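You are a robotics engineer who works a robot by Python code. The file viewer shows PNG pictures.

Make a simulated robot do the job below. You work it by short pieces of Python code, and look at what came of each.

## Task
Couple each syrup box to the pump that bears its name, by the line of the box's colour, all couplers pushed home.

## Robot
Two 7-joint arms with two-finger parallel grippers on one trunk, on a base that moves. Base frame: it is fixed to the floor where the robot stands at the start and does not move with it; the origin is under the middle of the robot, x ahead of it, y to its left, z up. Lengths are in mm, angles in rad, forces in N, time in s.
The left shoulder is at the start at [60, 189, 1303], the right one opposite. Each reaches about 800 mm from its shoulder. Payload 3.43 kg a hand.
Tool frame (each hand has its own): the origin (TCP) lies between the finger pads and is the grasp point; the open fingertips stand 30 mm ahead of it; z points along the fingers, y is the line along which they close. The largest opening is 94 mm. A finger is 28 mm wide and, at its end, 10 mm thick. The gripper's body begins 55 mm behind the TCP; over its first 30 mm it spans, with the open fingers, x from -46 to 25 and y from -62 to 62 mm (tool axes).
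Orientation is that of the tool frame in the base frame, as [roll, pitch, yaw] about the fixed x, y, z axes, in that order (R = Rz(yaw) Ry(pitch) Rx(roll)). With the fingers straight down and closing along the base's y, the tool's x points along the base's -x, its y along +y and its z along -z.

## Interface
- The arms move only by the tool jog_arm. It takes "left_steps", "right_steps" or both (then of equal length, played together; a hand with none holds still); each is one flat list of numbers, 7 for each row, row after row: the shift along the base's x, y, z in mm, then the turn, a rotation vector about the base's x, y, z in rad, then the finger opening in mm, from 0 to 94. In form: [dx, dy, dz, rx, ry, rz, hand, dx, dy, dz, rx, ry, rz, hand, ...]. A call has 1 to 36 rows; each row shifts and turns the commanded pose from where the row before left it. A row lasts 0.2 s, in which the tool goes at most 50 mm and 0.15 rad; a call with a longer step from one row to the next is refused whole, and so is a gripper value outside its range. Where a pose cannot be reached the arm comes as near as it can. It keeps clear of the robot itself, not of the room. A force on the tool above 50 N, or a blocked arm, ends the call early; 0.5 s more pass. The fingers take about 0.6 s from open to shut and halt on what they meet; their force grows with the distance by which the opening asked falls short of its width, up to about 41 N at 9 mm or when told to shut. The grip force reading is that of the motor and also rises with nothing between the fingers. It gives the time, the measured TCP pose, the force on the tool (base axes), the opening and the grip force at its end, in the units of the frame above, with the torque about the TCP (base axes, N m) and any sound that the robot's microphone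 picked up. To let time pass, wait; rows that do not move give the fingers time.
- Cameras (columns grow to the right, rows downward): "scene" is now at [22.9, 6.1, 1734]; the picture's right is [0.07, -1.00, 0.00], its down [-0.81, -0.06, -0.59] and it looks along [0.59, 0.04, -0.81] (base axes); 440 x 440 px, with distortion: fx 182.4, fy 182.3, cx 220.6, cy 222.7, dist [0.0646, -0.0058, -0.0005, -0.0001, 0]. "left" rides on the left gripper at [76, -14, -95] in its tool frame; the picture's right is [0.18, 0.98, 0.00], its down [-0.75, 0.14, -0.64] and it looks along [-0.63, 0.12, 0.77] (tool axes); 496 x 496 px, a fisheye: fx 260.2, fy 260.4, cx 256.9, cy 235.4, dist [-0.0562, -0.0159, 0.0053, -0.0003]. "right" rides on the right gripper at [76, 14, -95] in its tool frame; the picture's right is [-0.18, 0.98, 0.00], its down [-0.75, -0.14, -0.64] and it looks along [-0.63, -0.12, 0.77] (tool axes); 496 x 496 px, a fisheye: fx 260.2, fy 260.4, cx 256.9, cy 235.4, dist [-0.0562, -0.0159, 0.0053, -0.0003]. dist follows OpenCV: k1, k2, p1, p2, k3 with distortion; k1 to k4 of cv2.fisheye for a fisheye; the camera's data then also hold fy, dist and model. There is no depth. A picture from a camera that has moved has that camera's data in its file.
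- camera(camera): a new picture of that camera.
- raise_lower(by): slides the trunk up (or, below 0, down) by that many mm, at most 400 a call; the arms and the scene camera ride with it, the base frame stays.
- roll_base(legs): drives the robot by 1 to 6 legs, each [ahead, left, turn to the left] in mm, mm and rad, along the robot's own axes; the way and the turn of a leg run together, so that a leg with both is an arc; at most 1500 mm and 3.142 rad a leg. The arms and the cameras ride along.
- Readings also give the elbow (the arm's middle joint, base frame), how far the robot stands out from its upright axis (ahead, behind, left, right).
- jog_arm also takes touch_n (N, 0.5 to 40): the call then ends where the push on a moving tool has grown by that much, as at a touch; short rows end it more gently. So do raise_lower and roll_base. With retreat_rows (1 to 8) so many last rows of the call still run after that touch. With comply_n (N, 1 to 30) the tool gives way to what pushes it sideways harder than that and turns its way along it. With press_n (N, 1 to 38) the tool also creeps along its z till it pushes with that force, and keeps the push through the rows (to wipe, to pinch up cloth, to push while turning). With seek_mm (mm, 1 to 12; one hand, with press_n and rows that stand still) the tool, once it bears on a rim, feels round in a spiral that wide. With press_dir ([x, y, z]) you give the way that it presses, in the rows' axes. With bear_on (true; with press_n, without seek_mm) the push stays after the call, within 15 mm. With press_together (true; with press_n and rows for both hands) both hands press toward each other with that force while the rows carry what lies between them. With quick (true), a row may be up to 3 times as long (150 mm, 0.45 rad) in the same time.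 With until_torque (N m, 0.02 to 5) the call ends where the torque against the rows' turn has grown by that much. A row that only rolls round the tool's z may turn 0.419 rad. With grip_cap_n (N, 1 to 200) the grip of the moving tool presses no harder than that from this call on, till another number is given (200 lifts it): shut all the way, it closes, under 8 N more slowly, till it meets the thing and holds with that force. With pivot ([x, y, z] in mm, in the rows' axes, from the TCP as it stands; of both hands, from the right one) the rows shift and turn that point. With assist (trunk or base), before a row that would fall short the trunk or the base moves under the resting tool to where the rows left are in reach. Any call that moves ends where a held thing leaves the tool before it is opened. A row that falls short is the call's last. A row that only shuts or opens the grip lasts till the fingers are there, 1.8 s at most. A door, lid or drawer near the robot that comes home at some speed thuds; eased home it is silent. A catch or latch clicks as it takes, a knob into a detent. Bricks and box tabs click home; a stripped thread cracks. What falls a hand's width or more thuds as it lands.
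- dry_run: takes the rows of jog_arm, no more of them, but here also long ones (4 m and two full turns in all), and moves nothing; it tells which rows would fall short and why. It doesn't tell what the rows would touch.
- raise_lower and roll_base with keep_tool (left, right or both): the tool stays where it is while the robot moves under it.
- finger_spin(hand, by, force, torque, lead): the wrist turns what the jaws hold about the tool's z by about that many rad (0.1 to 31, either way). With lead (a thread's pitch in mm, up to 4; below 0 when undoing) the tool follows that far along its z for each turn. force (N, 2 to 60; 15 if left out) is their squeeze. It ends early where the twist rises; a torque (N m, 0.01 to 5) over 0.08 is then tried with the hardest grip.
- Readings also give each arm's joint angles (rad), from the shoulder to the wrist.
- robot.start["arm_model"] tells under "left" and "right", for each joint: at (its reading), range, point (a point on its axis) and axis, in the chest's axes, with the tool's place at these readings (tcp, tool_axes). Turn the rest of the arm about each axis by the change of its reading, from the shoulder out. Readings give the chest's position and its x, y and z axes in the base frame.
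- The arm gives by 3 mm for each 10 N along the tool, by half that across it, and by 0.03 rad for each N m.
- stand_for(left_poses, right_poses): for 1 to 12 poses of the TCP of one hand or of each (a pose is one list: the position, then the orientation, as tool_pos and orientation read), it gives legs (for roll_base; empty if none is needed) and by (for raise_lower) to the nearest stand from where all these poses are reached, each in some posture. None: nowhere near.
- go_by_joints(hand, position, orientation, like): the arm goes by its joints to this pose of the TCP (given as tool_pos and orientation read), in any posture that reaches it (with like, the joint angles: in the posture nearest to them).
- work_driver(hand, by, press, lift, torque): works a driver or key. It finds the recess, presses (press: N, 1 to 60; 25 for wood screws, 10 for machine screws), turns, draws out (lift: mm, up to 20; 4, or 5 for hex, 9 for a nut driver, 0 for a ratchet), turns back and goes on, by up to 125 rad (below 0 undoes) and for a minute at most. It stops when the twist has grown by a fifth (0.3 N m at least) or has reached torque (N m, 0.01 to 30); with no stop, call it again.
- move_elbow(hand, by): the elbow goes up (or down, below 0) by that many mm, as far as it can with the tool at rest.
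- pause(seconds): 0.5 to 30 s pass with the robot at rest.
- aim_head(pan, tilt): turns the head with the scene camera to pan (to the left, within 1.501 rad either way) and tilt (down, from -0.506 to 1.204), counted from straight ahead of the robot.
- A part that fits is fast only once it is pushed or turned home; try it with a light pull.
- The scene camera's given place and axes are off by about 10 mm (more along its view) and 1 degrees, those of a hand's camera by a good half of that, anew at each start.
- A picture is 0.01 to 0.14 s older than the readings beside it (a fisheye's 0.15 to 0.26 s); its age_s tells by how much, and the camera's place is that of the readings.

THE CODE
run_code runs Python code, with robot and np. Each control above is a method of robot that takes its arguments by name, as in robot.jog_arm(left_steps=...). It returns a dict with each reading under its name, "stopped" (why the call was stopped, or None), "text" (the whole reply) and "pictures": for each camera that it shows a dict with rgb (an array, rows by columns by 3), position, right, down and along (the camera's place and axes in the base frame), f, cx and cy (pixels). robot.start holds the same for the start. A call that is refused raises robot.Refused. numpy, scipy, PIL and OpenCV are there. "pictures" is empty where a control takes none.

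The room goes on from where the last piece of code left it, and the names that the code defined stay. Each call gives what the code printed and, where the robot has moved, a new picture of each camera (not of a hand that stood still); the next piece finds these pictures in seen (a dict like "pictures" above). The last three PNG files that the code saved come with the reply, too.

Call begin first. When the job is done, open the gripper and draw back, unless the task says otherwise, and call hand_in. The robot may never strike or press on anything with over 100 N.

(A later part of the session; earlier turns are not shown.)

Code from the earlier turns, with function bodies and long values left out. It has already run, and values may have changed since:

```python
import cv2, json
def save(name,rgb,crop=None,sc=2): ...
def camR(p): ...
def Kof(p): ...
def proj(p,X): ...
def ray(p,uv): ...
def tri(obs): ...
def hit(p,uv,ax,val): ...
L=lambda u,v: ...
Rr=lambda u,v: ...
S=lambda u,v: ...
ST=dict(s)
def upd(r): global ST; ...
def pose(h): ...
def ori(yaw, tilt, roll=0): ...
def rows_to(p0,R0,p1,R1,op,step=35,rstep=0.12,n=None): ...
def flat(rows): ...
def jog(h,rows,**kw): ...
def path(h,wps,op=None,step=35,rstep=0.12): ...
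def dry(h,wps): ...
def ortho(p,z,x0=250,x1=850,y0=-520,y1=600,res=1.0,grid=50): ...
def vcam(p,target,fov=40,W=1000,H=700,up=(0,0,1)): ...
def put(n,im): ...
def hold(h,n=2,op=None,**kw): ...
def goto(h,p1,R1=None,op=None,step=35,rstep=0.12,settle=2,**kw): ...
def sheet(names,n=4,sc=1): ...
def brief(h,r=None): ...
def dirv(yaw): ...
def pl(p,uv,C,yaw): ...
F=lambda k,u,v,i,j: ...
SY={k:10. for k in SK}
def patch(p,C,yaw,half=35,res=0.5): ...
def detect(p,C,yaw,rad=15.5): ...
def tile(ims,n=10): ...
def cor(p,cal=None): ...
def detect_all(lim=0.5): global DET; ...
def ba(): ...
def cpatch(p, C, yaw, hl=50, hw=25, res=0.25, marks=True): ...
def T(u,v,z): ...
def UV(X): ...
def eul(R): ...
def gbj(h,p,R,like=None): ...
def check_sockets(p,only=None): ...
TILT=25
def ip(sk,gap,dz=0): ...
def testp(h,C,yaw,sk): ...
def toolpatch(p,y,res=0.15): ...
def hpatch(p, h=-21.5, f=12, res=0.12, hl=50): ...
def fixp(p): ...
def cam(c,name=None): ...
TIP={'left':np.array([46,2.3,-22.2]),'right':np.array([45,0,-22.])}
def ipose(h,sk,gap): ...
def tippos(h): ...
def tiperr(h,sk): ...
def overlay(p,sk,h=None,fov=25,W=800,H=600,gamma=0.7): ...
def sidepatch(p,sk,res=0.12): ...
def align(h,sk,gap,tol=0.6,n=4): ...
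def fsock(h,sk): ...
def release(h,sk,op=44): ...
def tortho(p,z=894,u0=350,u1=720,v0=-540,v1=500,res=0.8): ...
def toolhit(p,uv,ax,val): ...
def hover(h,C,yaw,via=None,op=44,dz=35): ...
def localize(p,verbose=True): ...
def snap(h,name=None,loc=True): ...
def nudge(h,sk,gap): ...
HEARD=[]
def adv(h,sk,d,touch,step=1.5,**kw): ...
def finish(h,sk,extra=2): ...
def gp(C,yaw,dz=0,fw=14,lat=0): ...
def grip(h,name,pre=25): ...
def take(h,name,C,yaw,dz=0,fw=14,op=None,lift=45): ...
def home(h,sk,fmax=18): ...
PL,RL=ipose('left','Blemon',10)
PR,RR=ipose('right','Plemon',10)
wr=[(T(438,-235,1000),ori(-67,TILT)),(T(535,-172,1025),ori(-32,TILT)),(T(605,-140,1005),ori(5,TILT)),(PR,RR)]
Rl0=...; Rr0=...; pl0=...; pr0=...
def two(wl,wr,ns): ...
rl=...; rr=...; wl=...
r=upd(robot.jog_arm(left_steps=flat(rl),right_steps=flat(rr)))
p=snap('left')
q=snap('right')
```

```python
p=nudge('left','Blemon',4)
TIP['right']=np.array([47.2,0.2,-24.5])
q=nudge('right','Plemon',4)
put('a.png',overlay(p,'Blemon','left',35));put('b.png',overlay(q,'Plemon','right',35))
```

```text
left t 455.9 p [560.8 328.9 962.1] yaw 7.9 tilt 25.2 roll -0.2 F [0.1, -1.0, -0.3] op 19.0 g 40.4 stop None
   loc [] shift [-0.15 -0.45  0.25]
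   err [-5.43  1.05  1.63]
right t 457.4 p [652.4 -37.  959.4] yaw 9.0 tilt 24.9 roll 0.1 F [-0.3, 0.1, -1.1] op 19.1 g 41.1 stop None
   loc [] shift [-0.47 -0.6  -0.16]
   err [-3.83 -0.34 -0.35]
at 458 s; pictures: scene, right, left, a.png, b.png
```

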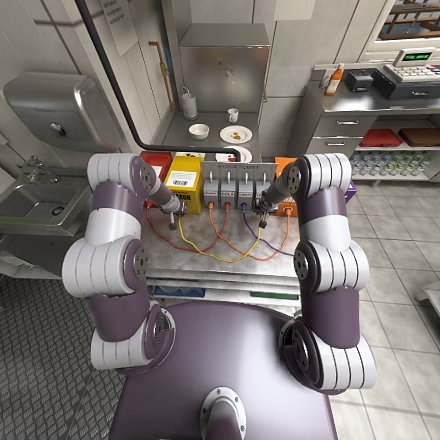

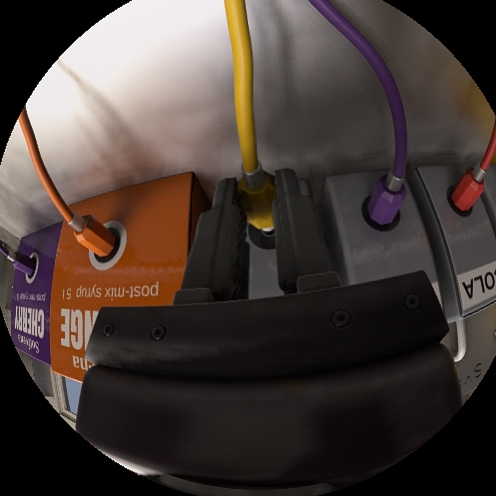

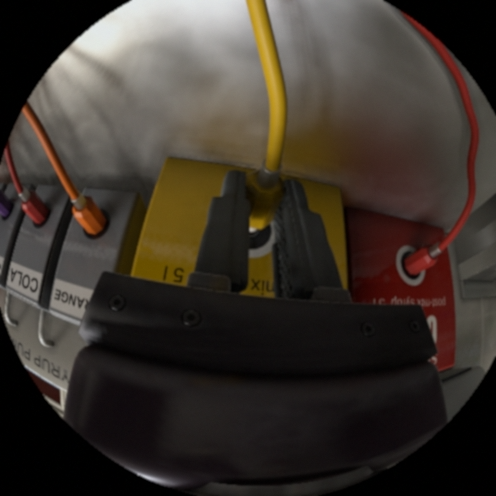

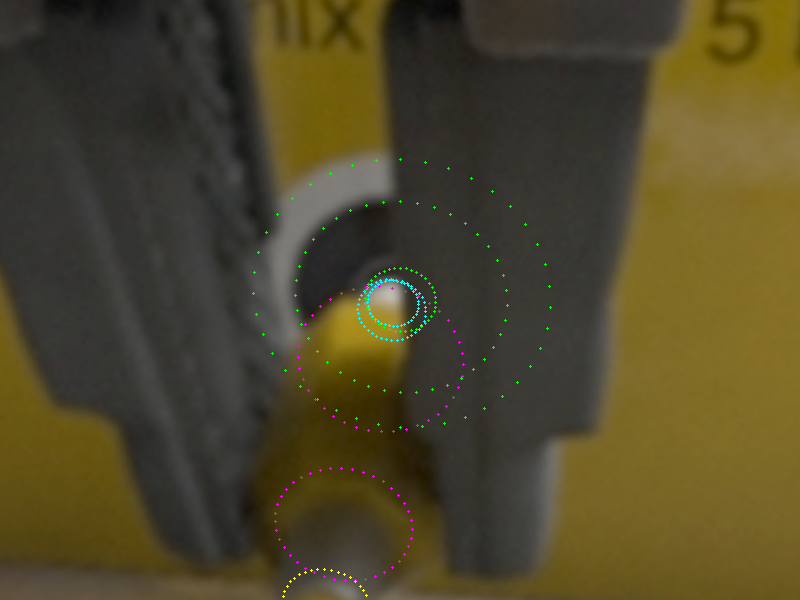

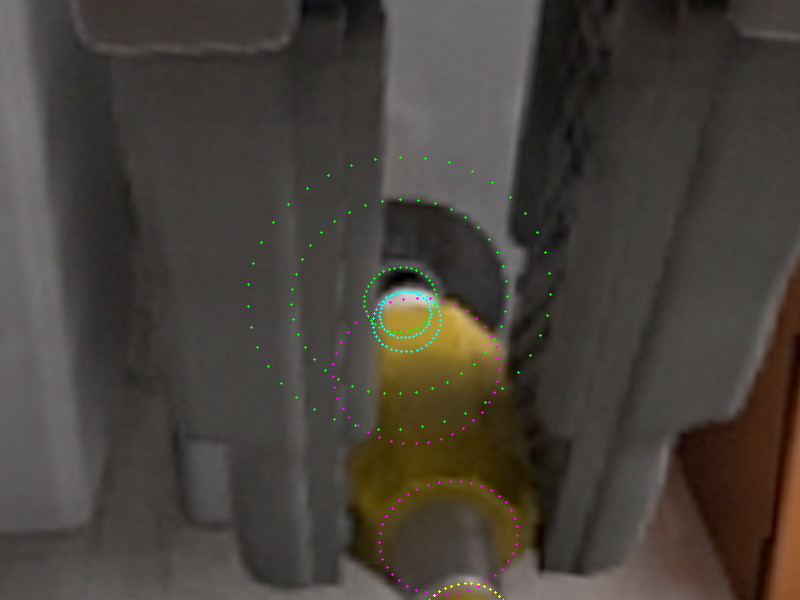

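```python
q=adv('right','Plemon',11,7)
if q['e'][0]>3.5: q=home('right','Plemon')
put('b.png',overlay(q,'Plemon','right',35))
if q['snap']:
    finish('right','Plemon',2.5)
    d=-1.0*dirv(SY['Blemon']+90)+[0,0,-0.9]
    jog('left',[[*d,0,0,0,0]]+[[0]*7])
    p=adv('left','Blemon',12,7)
    if p['e'][0]>3.5: p=home('left','Blemon')
    put('a.png',overlay(p,'Blemon','left',35))
```

```text
right t 459.9 p [661.1 -33.7 959.8] yaw 9.1 tilt 25.2 roll 0.2 F [-2.3, 0.6, -1.2] op 19.1 g 41.2 stop None
   tip [ 4.84  0.14 -0.31] F [-3.16  1.5  -0.69] T [0.02, 0.05, 0.05] 
right t 462.0 p [666.9 -32.9 960.7] yaw 9.1 tilt 24.8 roll 0.1 F [-5.9, -0.2, -1.6] op 19.1 g 40.6 stop None
   tip [11.03  0.43  0.95] F [-5.86  0.95 -2.04] T [-0.02, 0.17, 0.05] 
right t 463.4 p [668.  -33.1 959.8] yaw 9.1 tilt 24.7 roll 0.1 F [-9.5, -1.9, 0.3] op 19.1 g 40.9 stop None
   tip [12.02 -0.02 -0.06] F [-10.39   0.76   1.78] T [-0.02, 0.18, 0.01] 
right t 464.8 p [668.7 -33.3 960.2] yaw 9.2 tilt 24.4 roll 0.1 F [-12.1, -1.7, 1.5] op 19.1 g 41.0 stop None
   tip [12.19  0.11 -0.15] F [-12.5    0.65   0.69] T [-0.02, 0.25, 0.03] 
right t 466.3 p [672.2 -32.4 960.3] yaw 8.9 tilt 24.5 roll 0.0 F [-13.3, -3.5, 3.0] op 19.1 g 41.1 stop None
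    >> heard: snap
   tip [16.04  0.44 -0.33] F [-13.26  -1.12   2.26] T [-0.07, 0.22, 0.01] SNAP
right t 467.7 p [672.3 -32.3 960.5] yaw 8.9 tilt 24.4 roll -0.1 F [-16.7, -4.3, 2.2] op 19.1 g 40.7 stop None
   tip [16.23 -0.02 -0.64] F [-17.27  -1.52   2.63] T [-0.07, 0.27, 0.0] 
right t 469.7 p [672.  -32.5 960. ] yaw 9.0 tilt 25.0 roll 0.1 F [-1.3, 0.1, -0.1] op 19.1 g 41.3 stop None
   tip [15.74 -0.08  0.38] F [-0.9  -1.23 -0.79] T [-0.04, 0.11, 0.0] 
right t 471.0 p [671.8 -32.5 959.8] yaw 8.9 tilt 25.3 roll 0.1 F [3.6, -1.2, -0.2] op 19.1 g 41.1 stop None
   tip [15.93 -0.82 -0.16] F [ 3.85 -1.68 -1.61] T [-0.04, -0.03, -0.04] 
right t 472.2 p [671.9 -32.4 960. ] yaw 8.8 tilt 25.1 roll 0.1 F [1.0, -1.7, -3.0] op 19.1 g 41.7 stop None
   tip [15.97  0.13  0.11] F [-0.17 -2.43 -2.58] T [-0.1, 0.07, -0.09] 
left t 473.3 p [562.  327.9 960.9] yaw 8.0 tilt 25.2 roll -0.1 F [-1.1, 1.0, -0.8] op 19.0 g 41.3 stop None
left t 475.5 p [569.9 327.8 960.6] yaw 7.8 tilt 24.6 roll -0.1 F [-0.8, -0.2, -0.5] op 19.0 g 41.2 stop stopped in row 8 (left hand): the force on the tool changed by as much as was asked; the commanded pose now lies on the row's line, as far along as the tool got
    >> stopped in row 8 (left hand): the force on the tool changed by as much as was asked; the commanded pose now lies on the row's line, as far along as the tool got
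   tip [ 2.4  -1.62 -0.16] F [-1.28 -0.14 -0.26] T [-0.02, 0.04, 0.0]
at 476 s; pictures: scene, right, left, b.png, a.png
```

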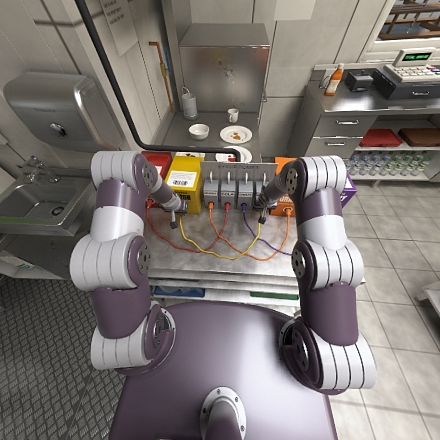

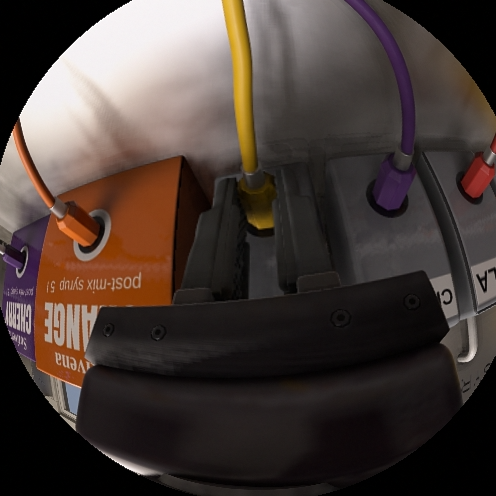

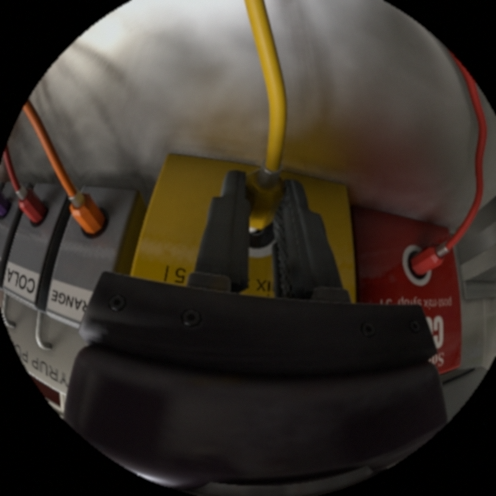

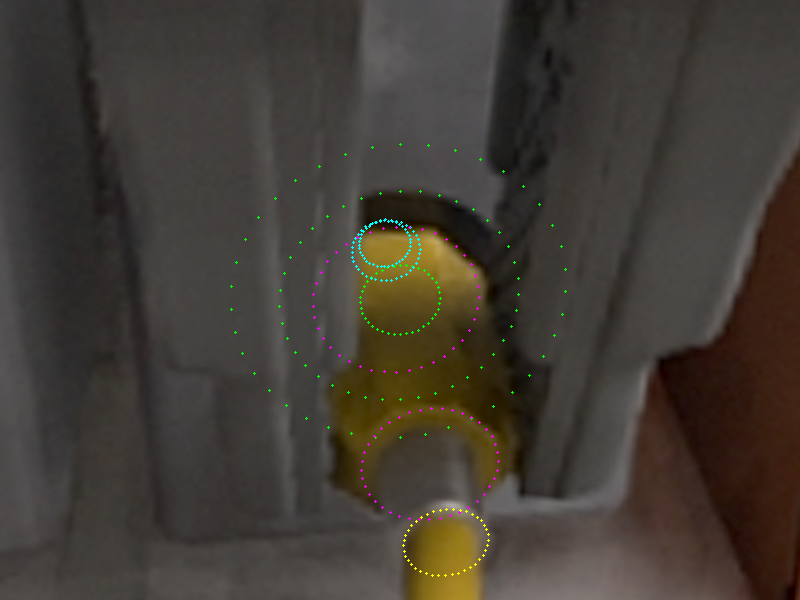

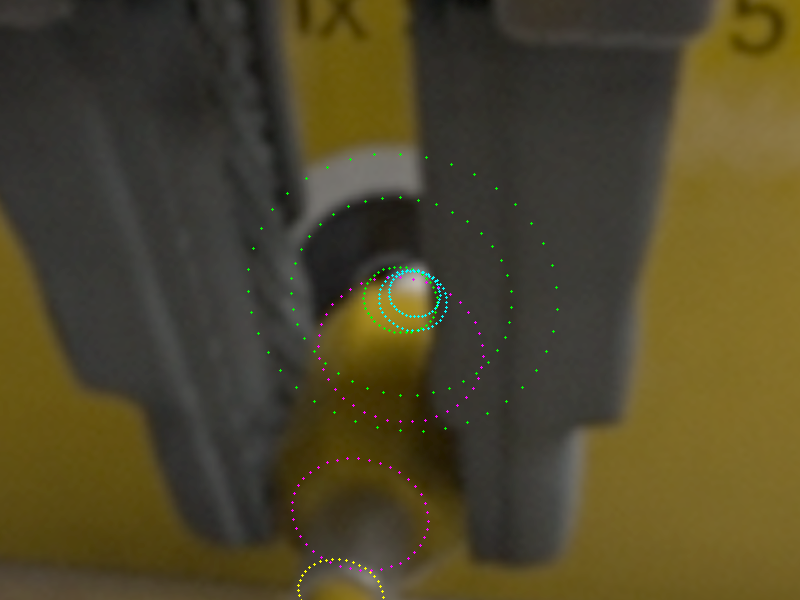

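```python
release('right','Plemon',36)
d=-4*dirv(SY['Blemon'])
jog('left',[[*(d/2),0,0,0,0]]*2+[[*(1.7*dirv(SY['Blemon']+90)),0,0,0,0]]+[[0]*7]*2)
jog('right',path('right',[(T(560,-100,1050),ori(20,25)),(T(530,40,1030),ori(62,42))],op=36)+[[0]*6+[94]]*3)
q=snap('right');p=snap('left');print(tiperr('left','Blemon'))
put('a.png',overlay(p,'Blemon','left',35));put('b.png',sidepatch(q,'Blemon'))
```

```text
right t 477.0 p [672.2 -32.2 960.2] yaw 8.8 tilt 24.8 roll -0.0 F [-0.2, 0.2, -0.2] op 36.1 g 0.1 stop None
right t 478.9 p [ 630.6  -37.2 1017.3] yaw 8.8 tilt 24.8 roll -0.0 F [-0.6, -0.2, 0.7] op 36.1 g 0.0 stop None
left t 480.3 p [566.4 330.5 960.8] yaw 7.8 tilt 25.1 roll -0.2 F [-0.9, 0.5, -0.5] op 19.0 g 40.8 stop None
right t 483.4 p [ 517.5  123.6 1029.4] yaw 62.1 tilt 42.2 roll 0.1 F [0.4, -0.4, 0.6] op 93.6 g 0.0 stop None
   loc [] shift [-0.24 -0.35 -0.18]
   loc [] shift [ 0.4  -0.13  0.52]
[-0.63  1.69 -0.46]
at 485 s; pictures: scene, right, left, a.png, b.png
```

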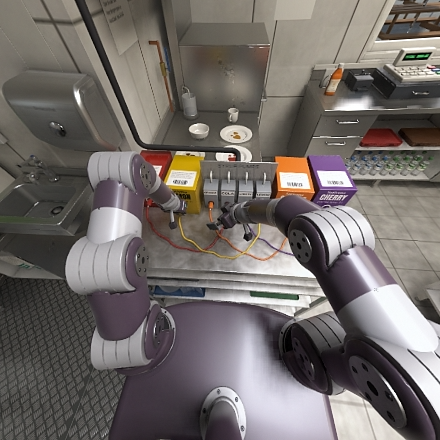

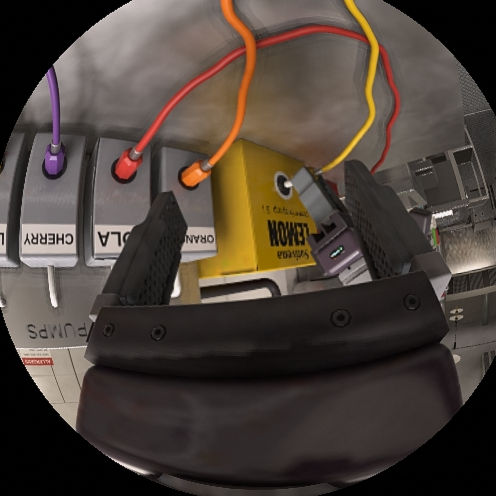

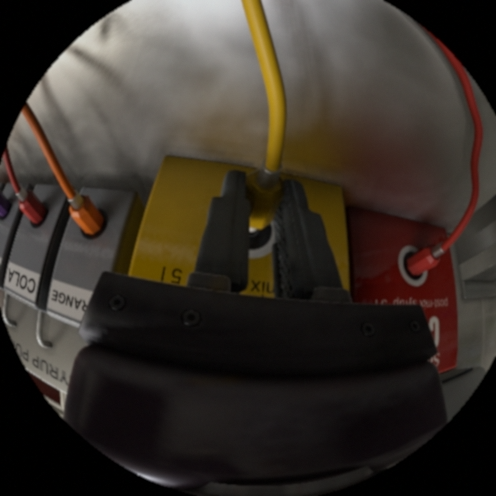

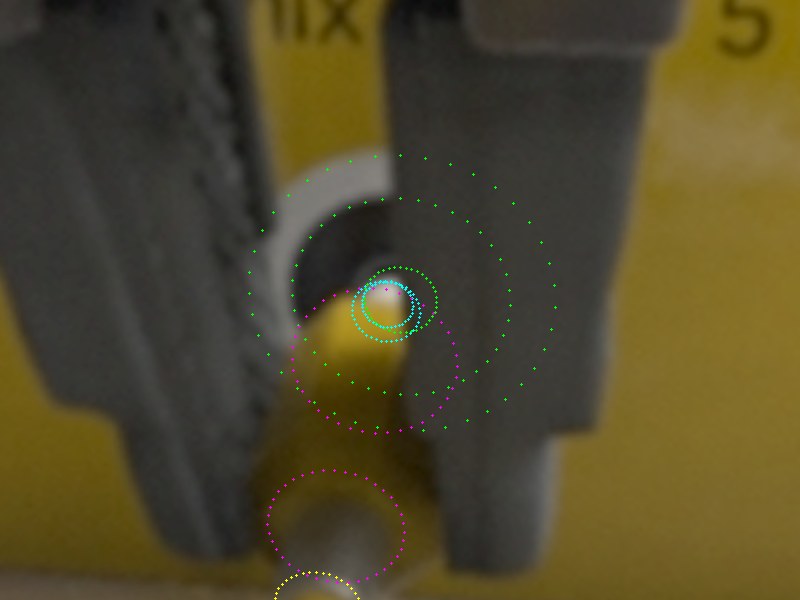

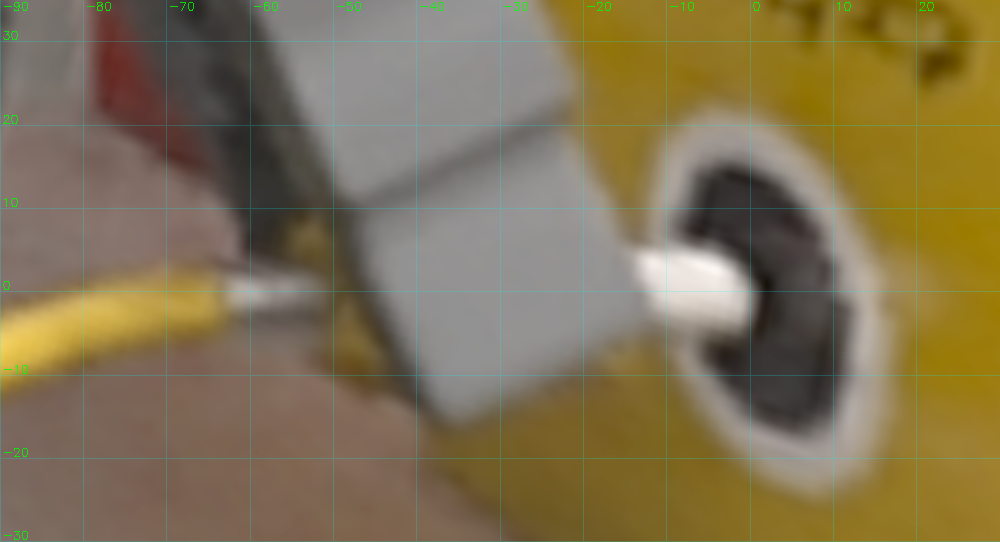

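```python
d=-0.7*dirv(SY['Blemon']+90)+[0,0,-0.2]
jog('left',[[*d,0,0,0,0]]+[[0]*7]*2)
p=adv('left','Blemon',8,8,step=1)
put('a.png',overlay(p,'Blemon','left',35))
q=snap('right');put('b.png',sidepatch(q,'Blemon'))
```

```text
left t 485.3 p [566.3 330.8 960.6] yaw 7.8 tilt 25.1 roll -0.2 F [0.4, 0.3, -0.9] op 19.0 g 41.7 stop None
left t 487.1 p [572.4 329.2 960.3] yaw 7.9 tilt 25.1 roll -0.1 F [-0.7, 1.1, 0.5] op 19.0 g 40.8 stop None
   tip [ 5.16  0.89 -0.29] F [-1.17  1.4   0.29] T [0.02, 0.0, 0.07] 
   loc [] shift [-0.28 -0.38 -0.17]
at 488 s; pictures: scene, left, a.png, b.png
```

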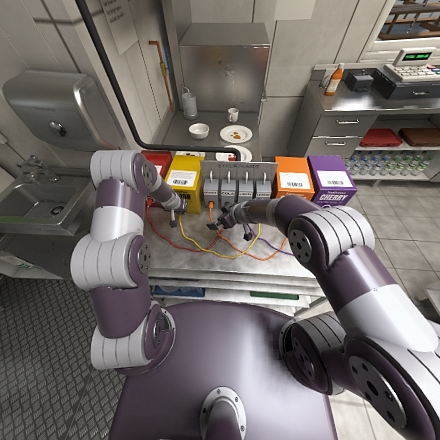

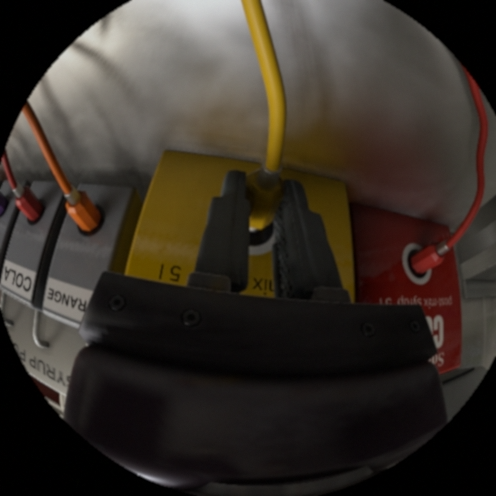

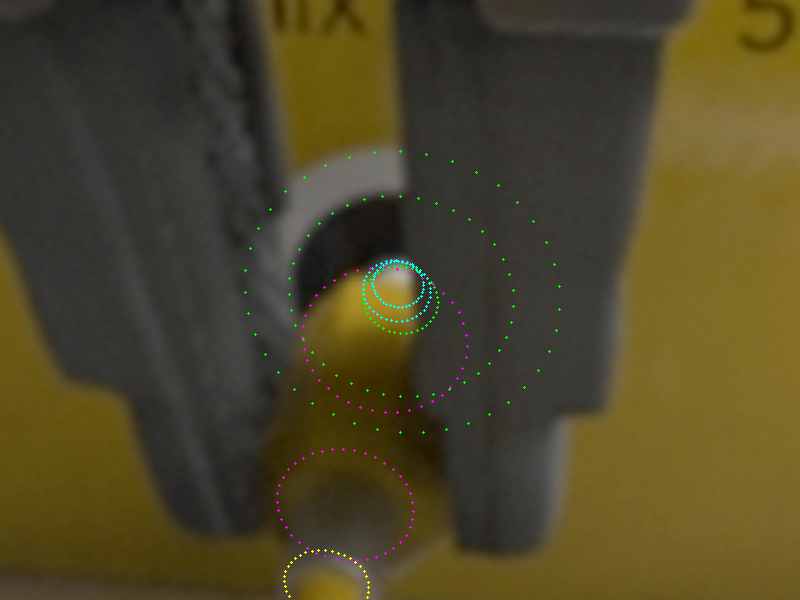

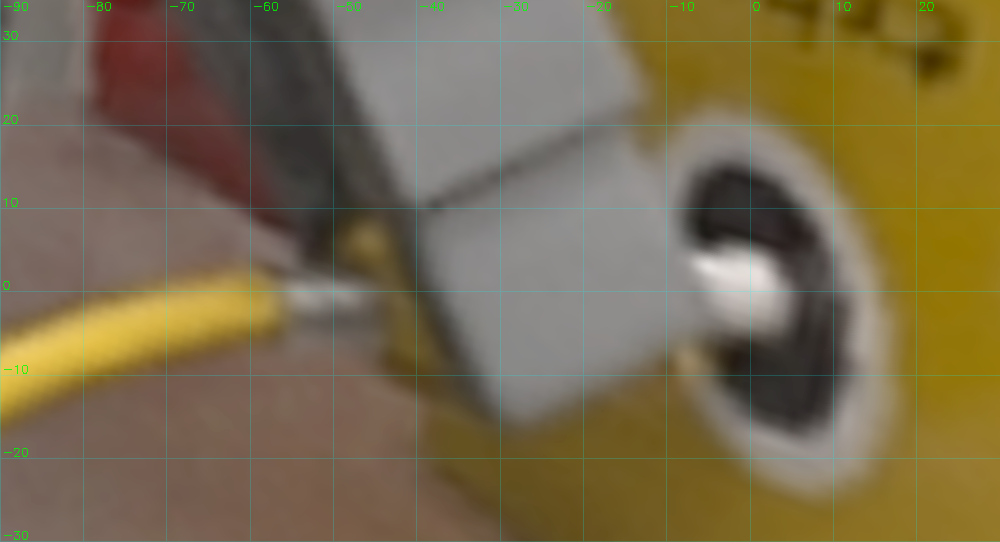

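```python
p=home('left','Blemon')
if p['snap']:
    finish('left','Blemon',2.5)
    release('left','Blemon',40)
q=snap('right');put('b.png',sidepatch(q,'Blemon'));print(HEARD)
```

```text
left t 489.8 p [577.7 332.4 960.7] yaw 7.9 tilt 24.9 roll -0.1 F [-3.8, 2.6, 1.8] op 19.0 g 41.3 stop None
   tip [10.79  1.25 -0.41] F [-3.38  3.21  0.  ] T [0.06, 0.06, 0.18] 
left t 491.4 p [578.5 331.3 959.3] yaw 7.9 tilt 24.8 roll -0.1 F [-7.0, 1.2, 1.7] op 19.0 g 41.1 stop None
   tip [12.75  0.67 -0.61] F [-6.8   2.54  1.37] T [0.09, 0.11, 0.12] 
left t 492.8 p [578.9 331.3 958.5] yaw 7.7 tilt 24.6 roll -0.2 F [-9.9, 1.1, 1.7] op 19.0 g 40.7 stop None
   tip [12.86  0.61 -1.33] F [-9.79  2.39  2.22] T [0.06, 0.11, 0.12] 
left t 494.2 p [581.4 332.1 960.8] yaw 7.9 tilt 24.5 roll -0.2 F [-13.4, 2.3, 2.5] op 19.0 g 40.5 stop None
   tip [13.7   1.52  0.09] F [-12.73   3.8    3.3 ] T [0.04, 0.2, 0.19] 
left t 495.7 p [585.5 332.7 960.5] yaw 7.8 tilt 24.4 roll -0.1 F [-11.7, 1.0, 2.3] op 19.0 g 41.2 stop None
    >> heard: snap
   tip [18.2   0.87 -0.52] F [-11.82   2.35   1.56] T [0.02, 0.26, 0.04] SNAP
left t 497.1 p [585.6 332.7 960.6] yaw 7.8 tilt 24.3 roll -0.1 F [-15.4, -0.3, 3.8] op 19.0 g 40.5 stop None
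   tip [18.48  0.87 -0.13] F [-15.44   2.48   2.9 ] T [0.03, 0.29, 0.04] 
left t 499.1 p [585.4 332.6 960.2] yaw 7.8 tilt 24.8 roll -0.0 F [-3.1, 3.1, 0.4] op 19.0 g 41.0 stop None
   tip [18.27  1.31 -0.49] F [-2.32  2.86  0.67] T [0.05, 0.11, 0.08] 
left t 500.6 p [585.2 332.5 960. ] yaw 7.8 tilt 25.2 roll -0.1 F [2.6, 3.5, -1.2] op 19.0 g 40.6 stop None
   tip [18.64  1.15 -0.09] F [ 3.53  3.4  -1.13] T [0.11, 0.0, 0.07] 
left t 501.7 p [585.2 332.5 960.1] yaw 7.6 tilt 25.0 roll -0.1 F [0.6, 2.7, -0.6] op 19.0 g 41.0 stop None
   tip [18.63  1.15 -0.09] F [-0.39  2.57  0.4 ] T [0.08, 0.04, 0.12] 
left t 503.2 p [586.4 330.8 960.6] yaw 7.6 tilt 25.0 roll -0.1 F [0.3, 0.2, -0.2] op 40.0 g 0.0 stop None
left t 505.2 p [ 541.1  326.1 1017.3] yaw 7.8 tilt 25.0 roll -0.1 F [-1.2, -0.1, -0.1] op 40.0 g 0.0 stop None
   loc [] shift [ 0.13  0.04 -0.3 ]
['Pcola', 'Porange', 'Borange', 'Bcherry', 'Pcherry', 'Plemon', 'Blemon']
at 506 s; pictures: scene, left, b.png
```

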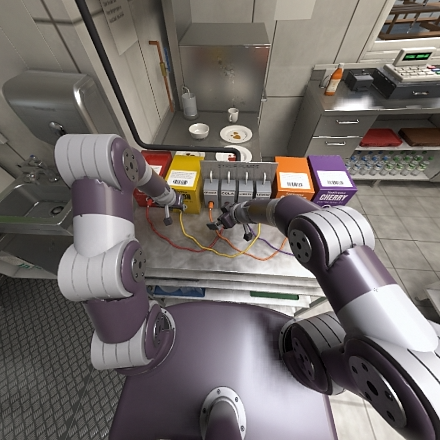

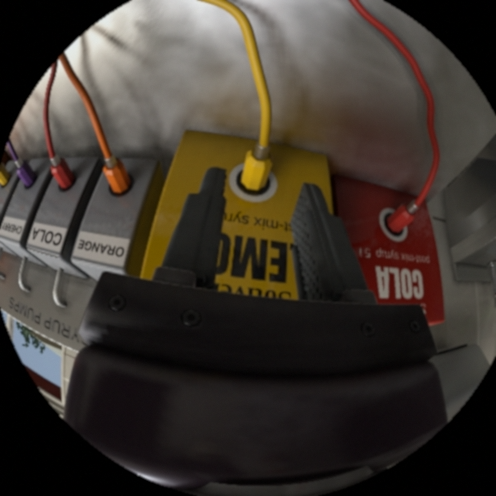

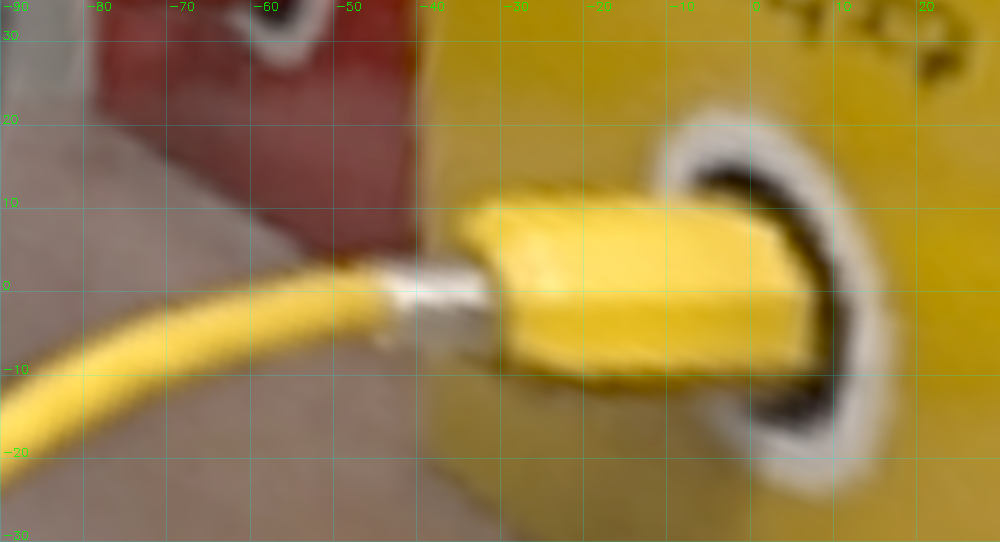

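```python
goto('left',T(500,330,1120),ori(10,12),op=94)
tiles=[]
def look(sk):
    q=snap('right',loc=False);im=sidepatch(q,sk,0.25).copy();cv2.putText(im,sk,(200,250),0,0.7,(255,255,255),2);tiles.append(im);return q
def lookat(sks,pos,R):
    goto('right',pos,R);q=snap('right',loc=False)
    for sk in sks:
        im=sidepatch(q,sk,0.25).copy();cv2.putText(im,sk,(200,250),0,0.7,(255,255,255),2);tiles.append(im)
goto('left',T(470,400,1150),ori(10,12))
lookat(['Bcola','Blemon'],T(545,190,1030),ori(62,40))
lookat(['Porange','Pcola'],T(560,-40,1035),ori(62,35))
lookat(['Pcherry','Plemon'],T(560,-190,1035),ori(55,35))
lookat(['Borange'],T(560,-350,1035),ori(55,35))
lookat(['Bcherry'],T(570,-500,1035),ori(55,35))
put('a.png',tile(tiles,3))
```

```text
left t 507.6 p [ 442.9  406.  1119.4] yaw 10.0 tilt 12.3 roll 0.1 F [-0.5, 0.3, 0.6] op 93.5 g 0.0 stop None
left t 509.2 p [ 399.5  470.1 1149.4] yaw 9.9 tilt 11.7 roll -0.1 F [-0.4, -0.5, -0.2] op 93.5 g 0.1 stop None
right t 511.7 p [ 506.4  270.  1031.7] yaw 61.9 tilt 40.0 roll -0.0 F [0.5, -0.3, -0.6] op 93.6 g 0.1 stop None
right t 514.4 p [ 558.7   50.  1036. ] yaw 62.0 tilt 35.2 roll -0.1 F [0.0, 1.0, 0.7] op 93.6 g 0.1 stop None
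right t 517.3 p [ 584.6  -95.8 1034.4] yaw 55.1 tilt 35.4 roll 0.1 F [0.3, 0.1, -0.6] op 93.6 g 0.1 stop None
right t 519.6 p [ 604.5 -257.  1034. ] yaw 54.9 tilt 35.2 roll -0.1 F [0.3, 0.3, 0.4] op 93.6 g 0.1 stop None
right t 522.5 p [ 627.7 -342.8 1036.5] yaw 54.5 tilt 34.7 roll -0.4 F [-0.4, -0.2, 1.0] op 93.6 g 0.0 stop None
    >> right hand out of reach, approached as far as the arm can: row 4 (row 4: joint 3, 6 at its end (1 is at the shoulder); short by 32.0 mm and 0.017 rad)
at 523 s; pictures: scene, right, left, a.png
```

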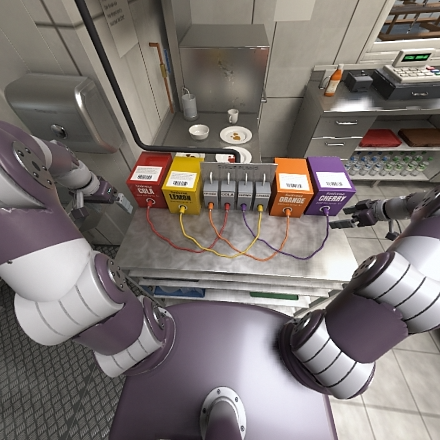

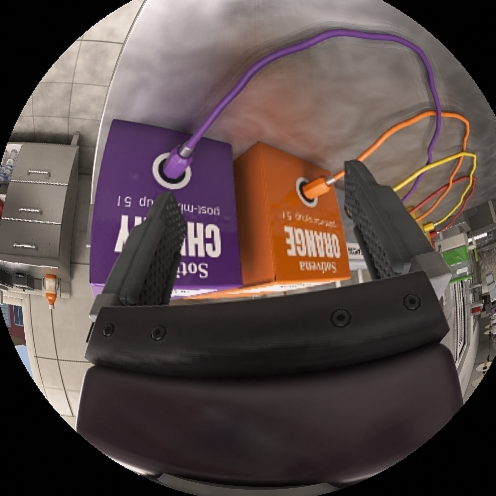

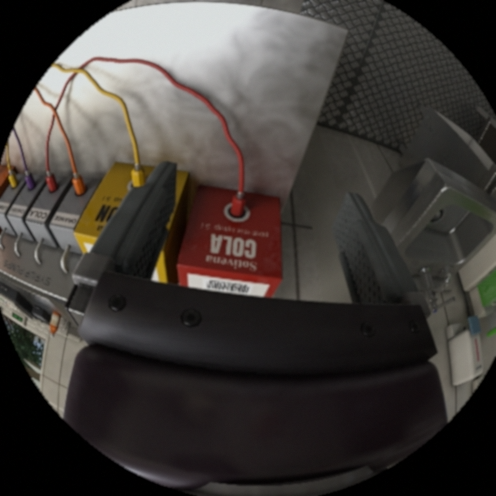

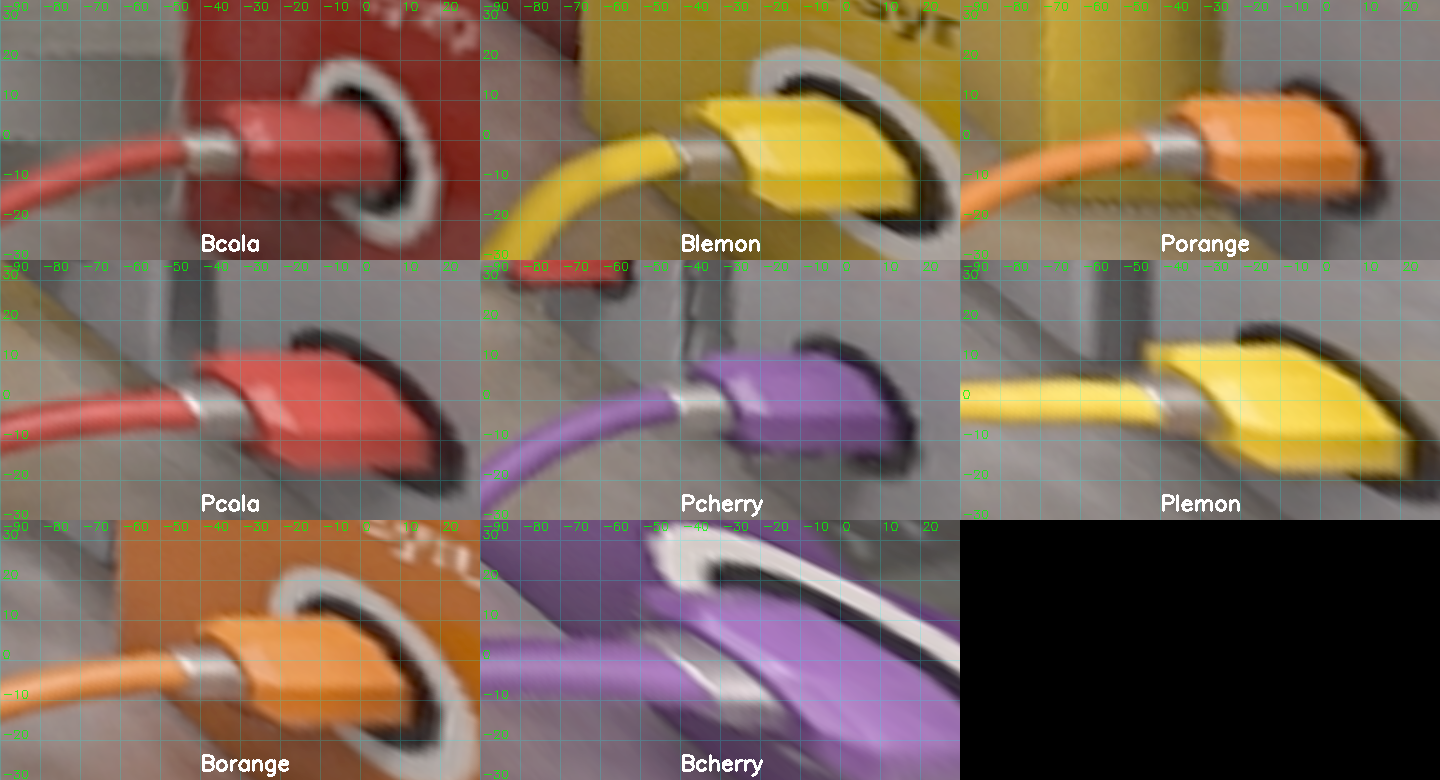

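```python
goto('right',T(520,-380,1090),ori(20,20))
goto('right',T(480,-60,1090),ori(10,18))
q=snap('right',loc=False);put('a.png',vcam(cor(q),T(660,-20,950),100,1300,800)['rgb'])
goto('right',T(430,-300,1170),ori(10,5))
goto('left',T(430,330,1170),ori(10,5))
upd(robot.pause(seconds=2))
sc=cam('scene');save('b.png',sc['rgb'],(100,130,370,310),4.5)
print(ST['left_opening'],ST['right_opening'])
```

```text
right t 524.9 p [ 574.8 -292.2 1089.6] yaw 20.0 tilt 20.3 roll -0.0 F [0.5, -0.1, -0.7] op 93.6 g 0.0 stop None
right t 528.5 p [ 483.3   17.  1090.2] yaw 10.0 tilt 17.5 roll -0.0 F [-0.3, -0.1, 0.1] op 93.6 g 0.0 stop None
right t 531.4 p [ 469.8 -228.  1169.2] yaw 9.8 tilt 5.2 roll -0.1 F [0.5, 0.2, 0.6] op 93.6 g 0.1 stop None
left t 532.5 p [ 371.3  395.1 1169.8] yaw 10.0 tilt 5.2 roll 0.0 F [-0.3, 0.4, 0.0] op 93.5 g 0.0 stop None
93.5 93.6
at 535 s; pictures: scene, right, left, a.png, b.png
```

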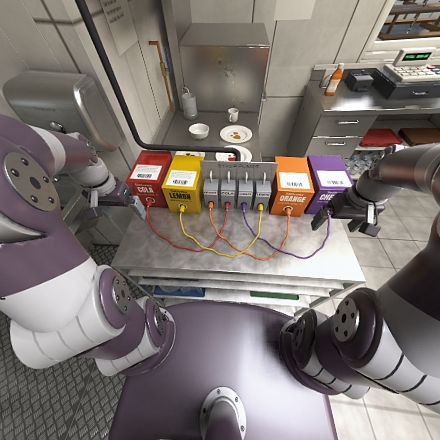

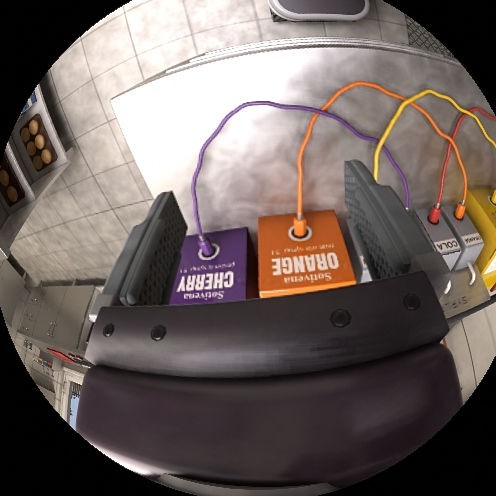

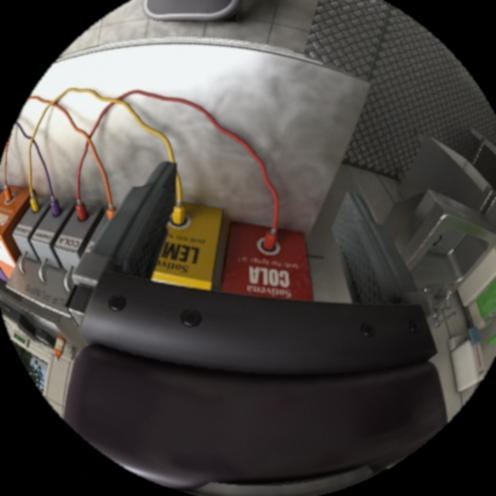

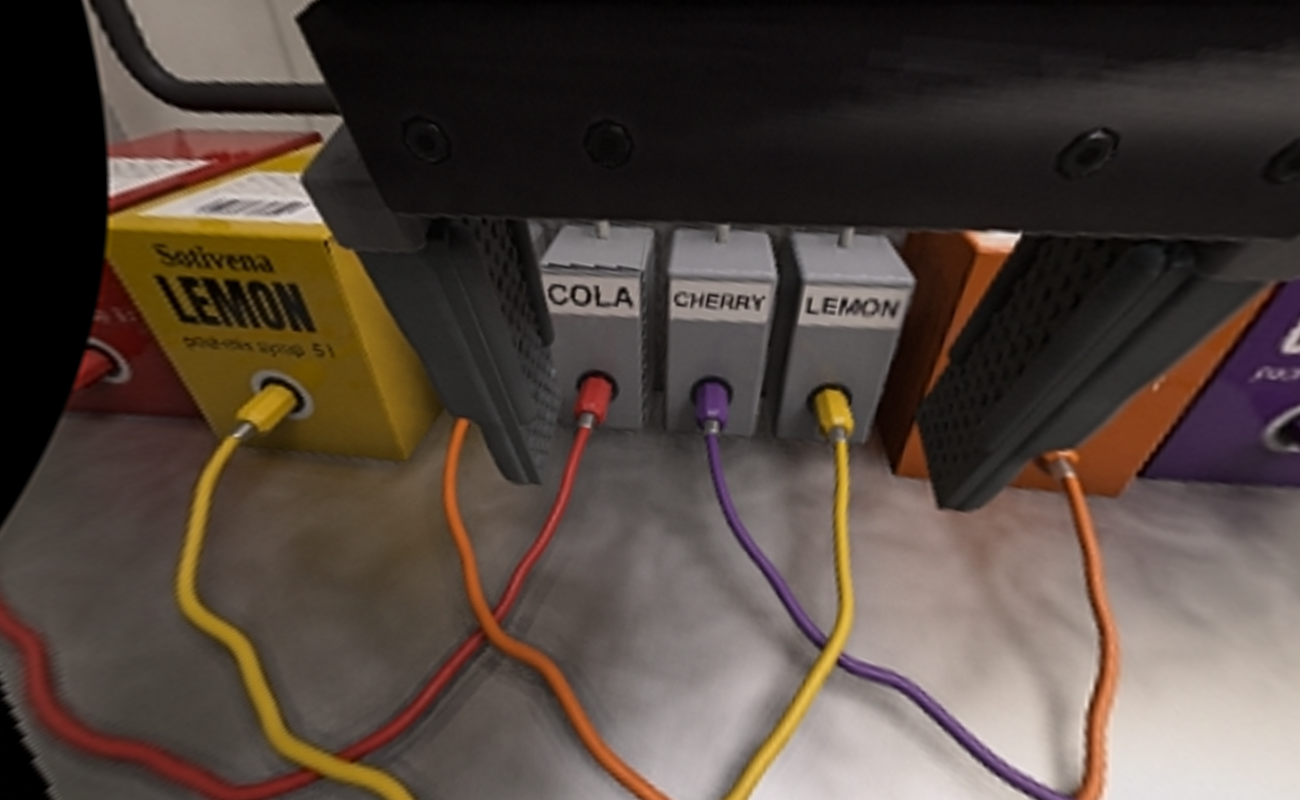

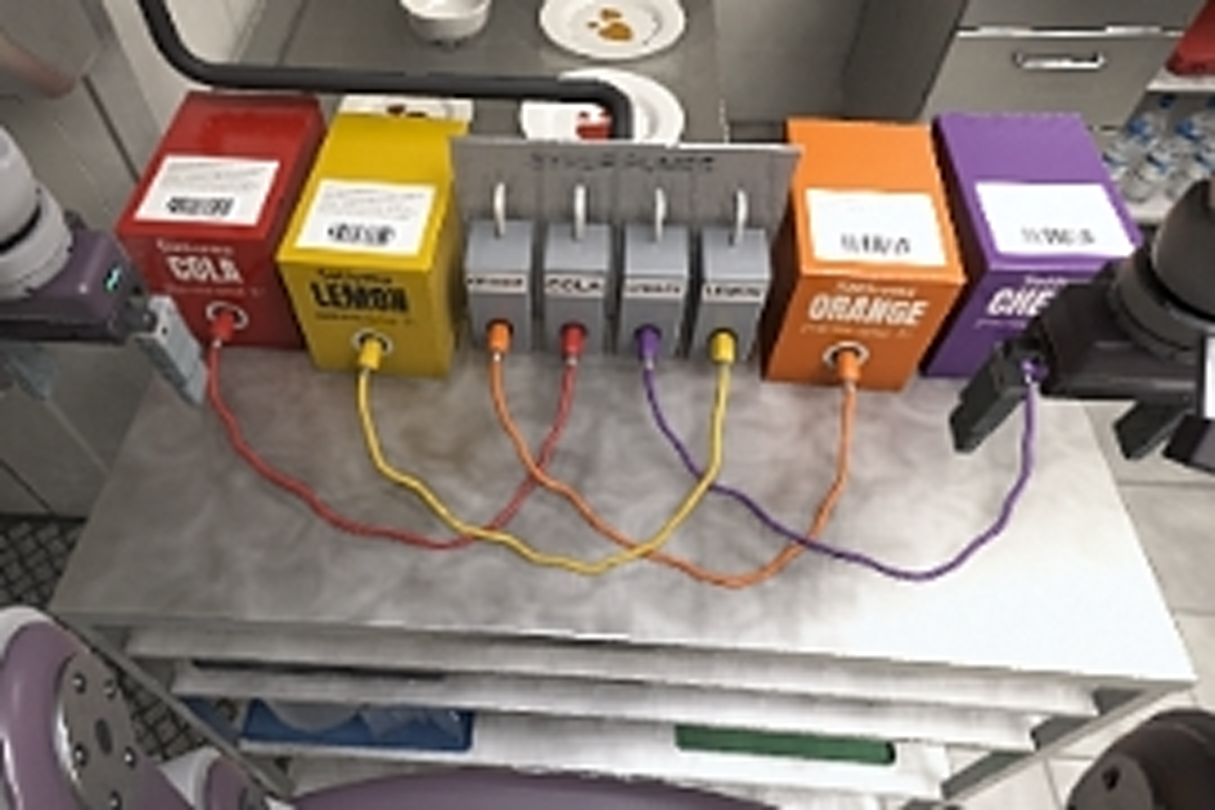

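Request:
hand_in()

```text
Handed in.
```

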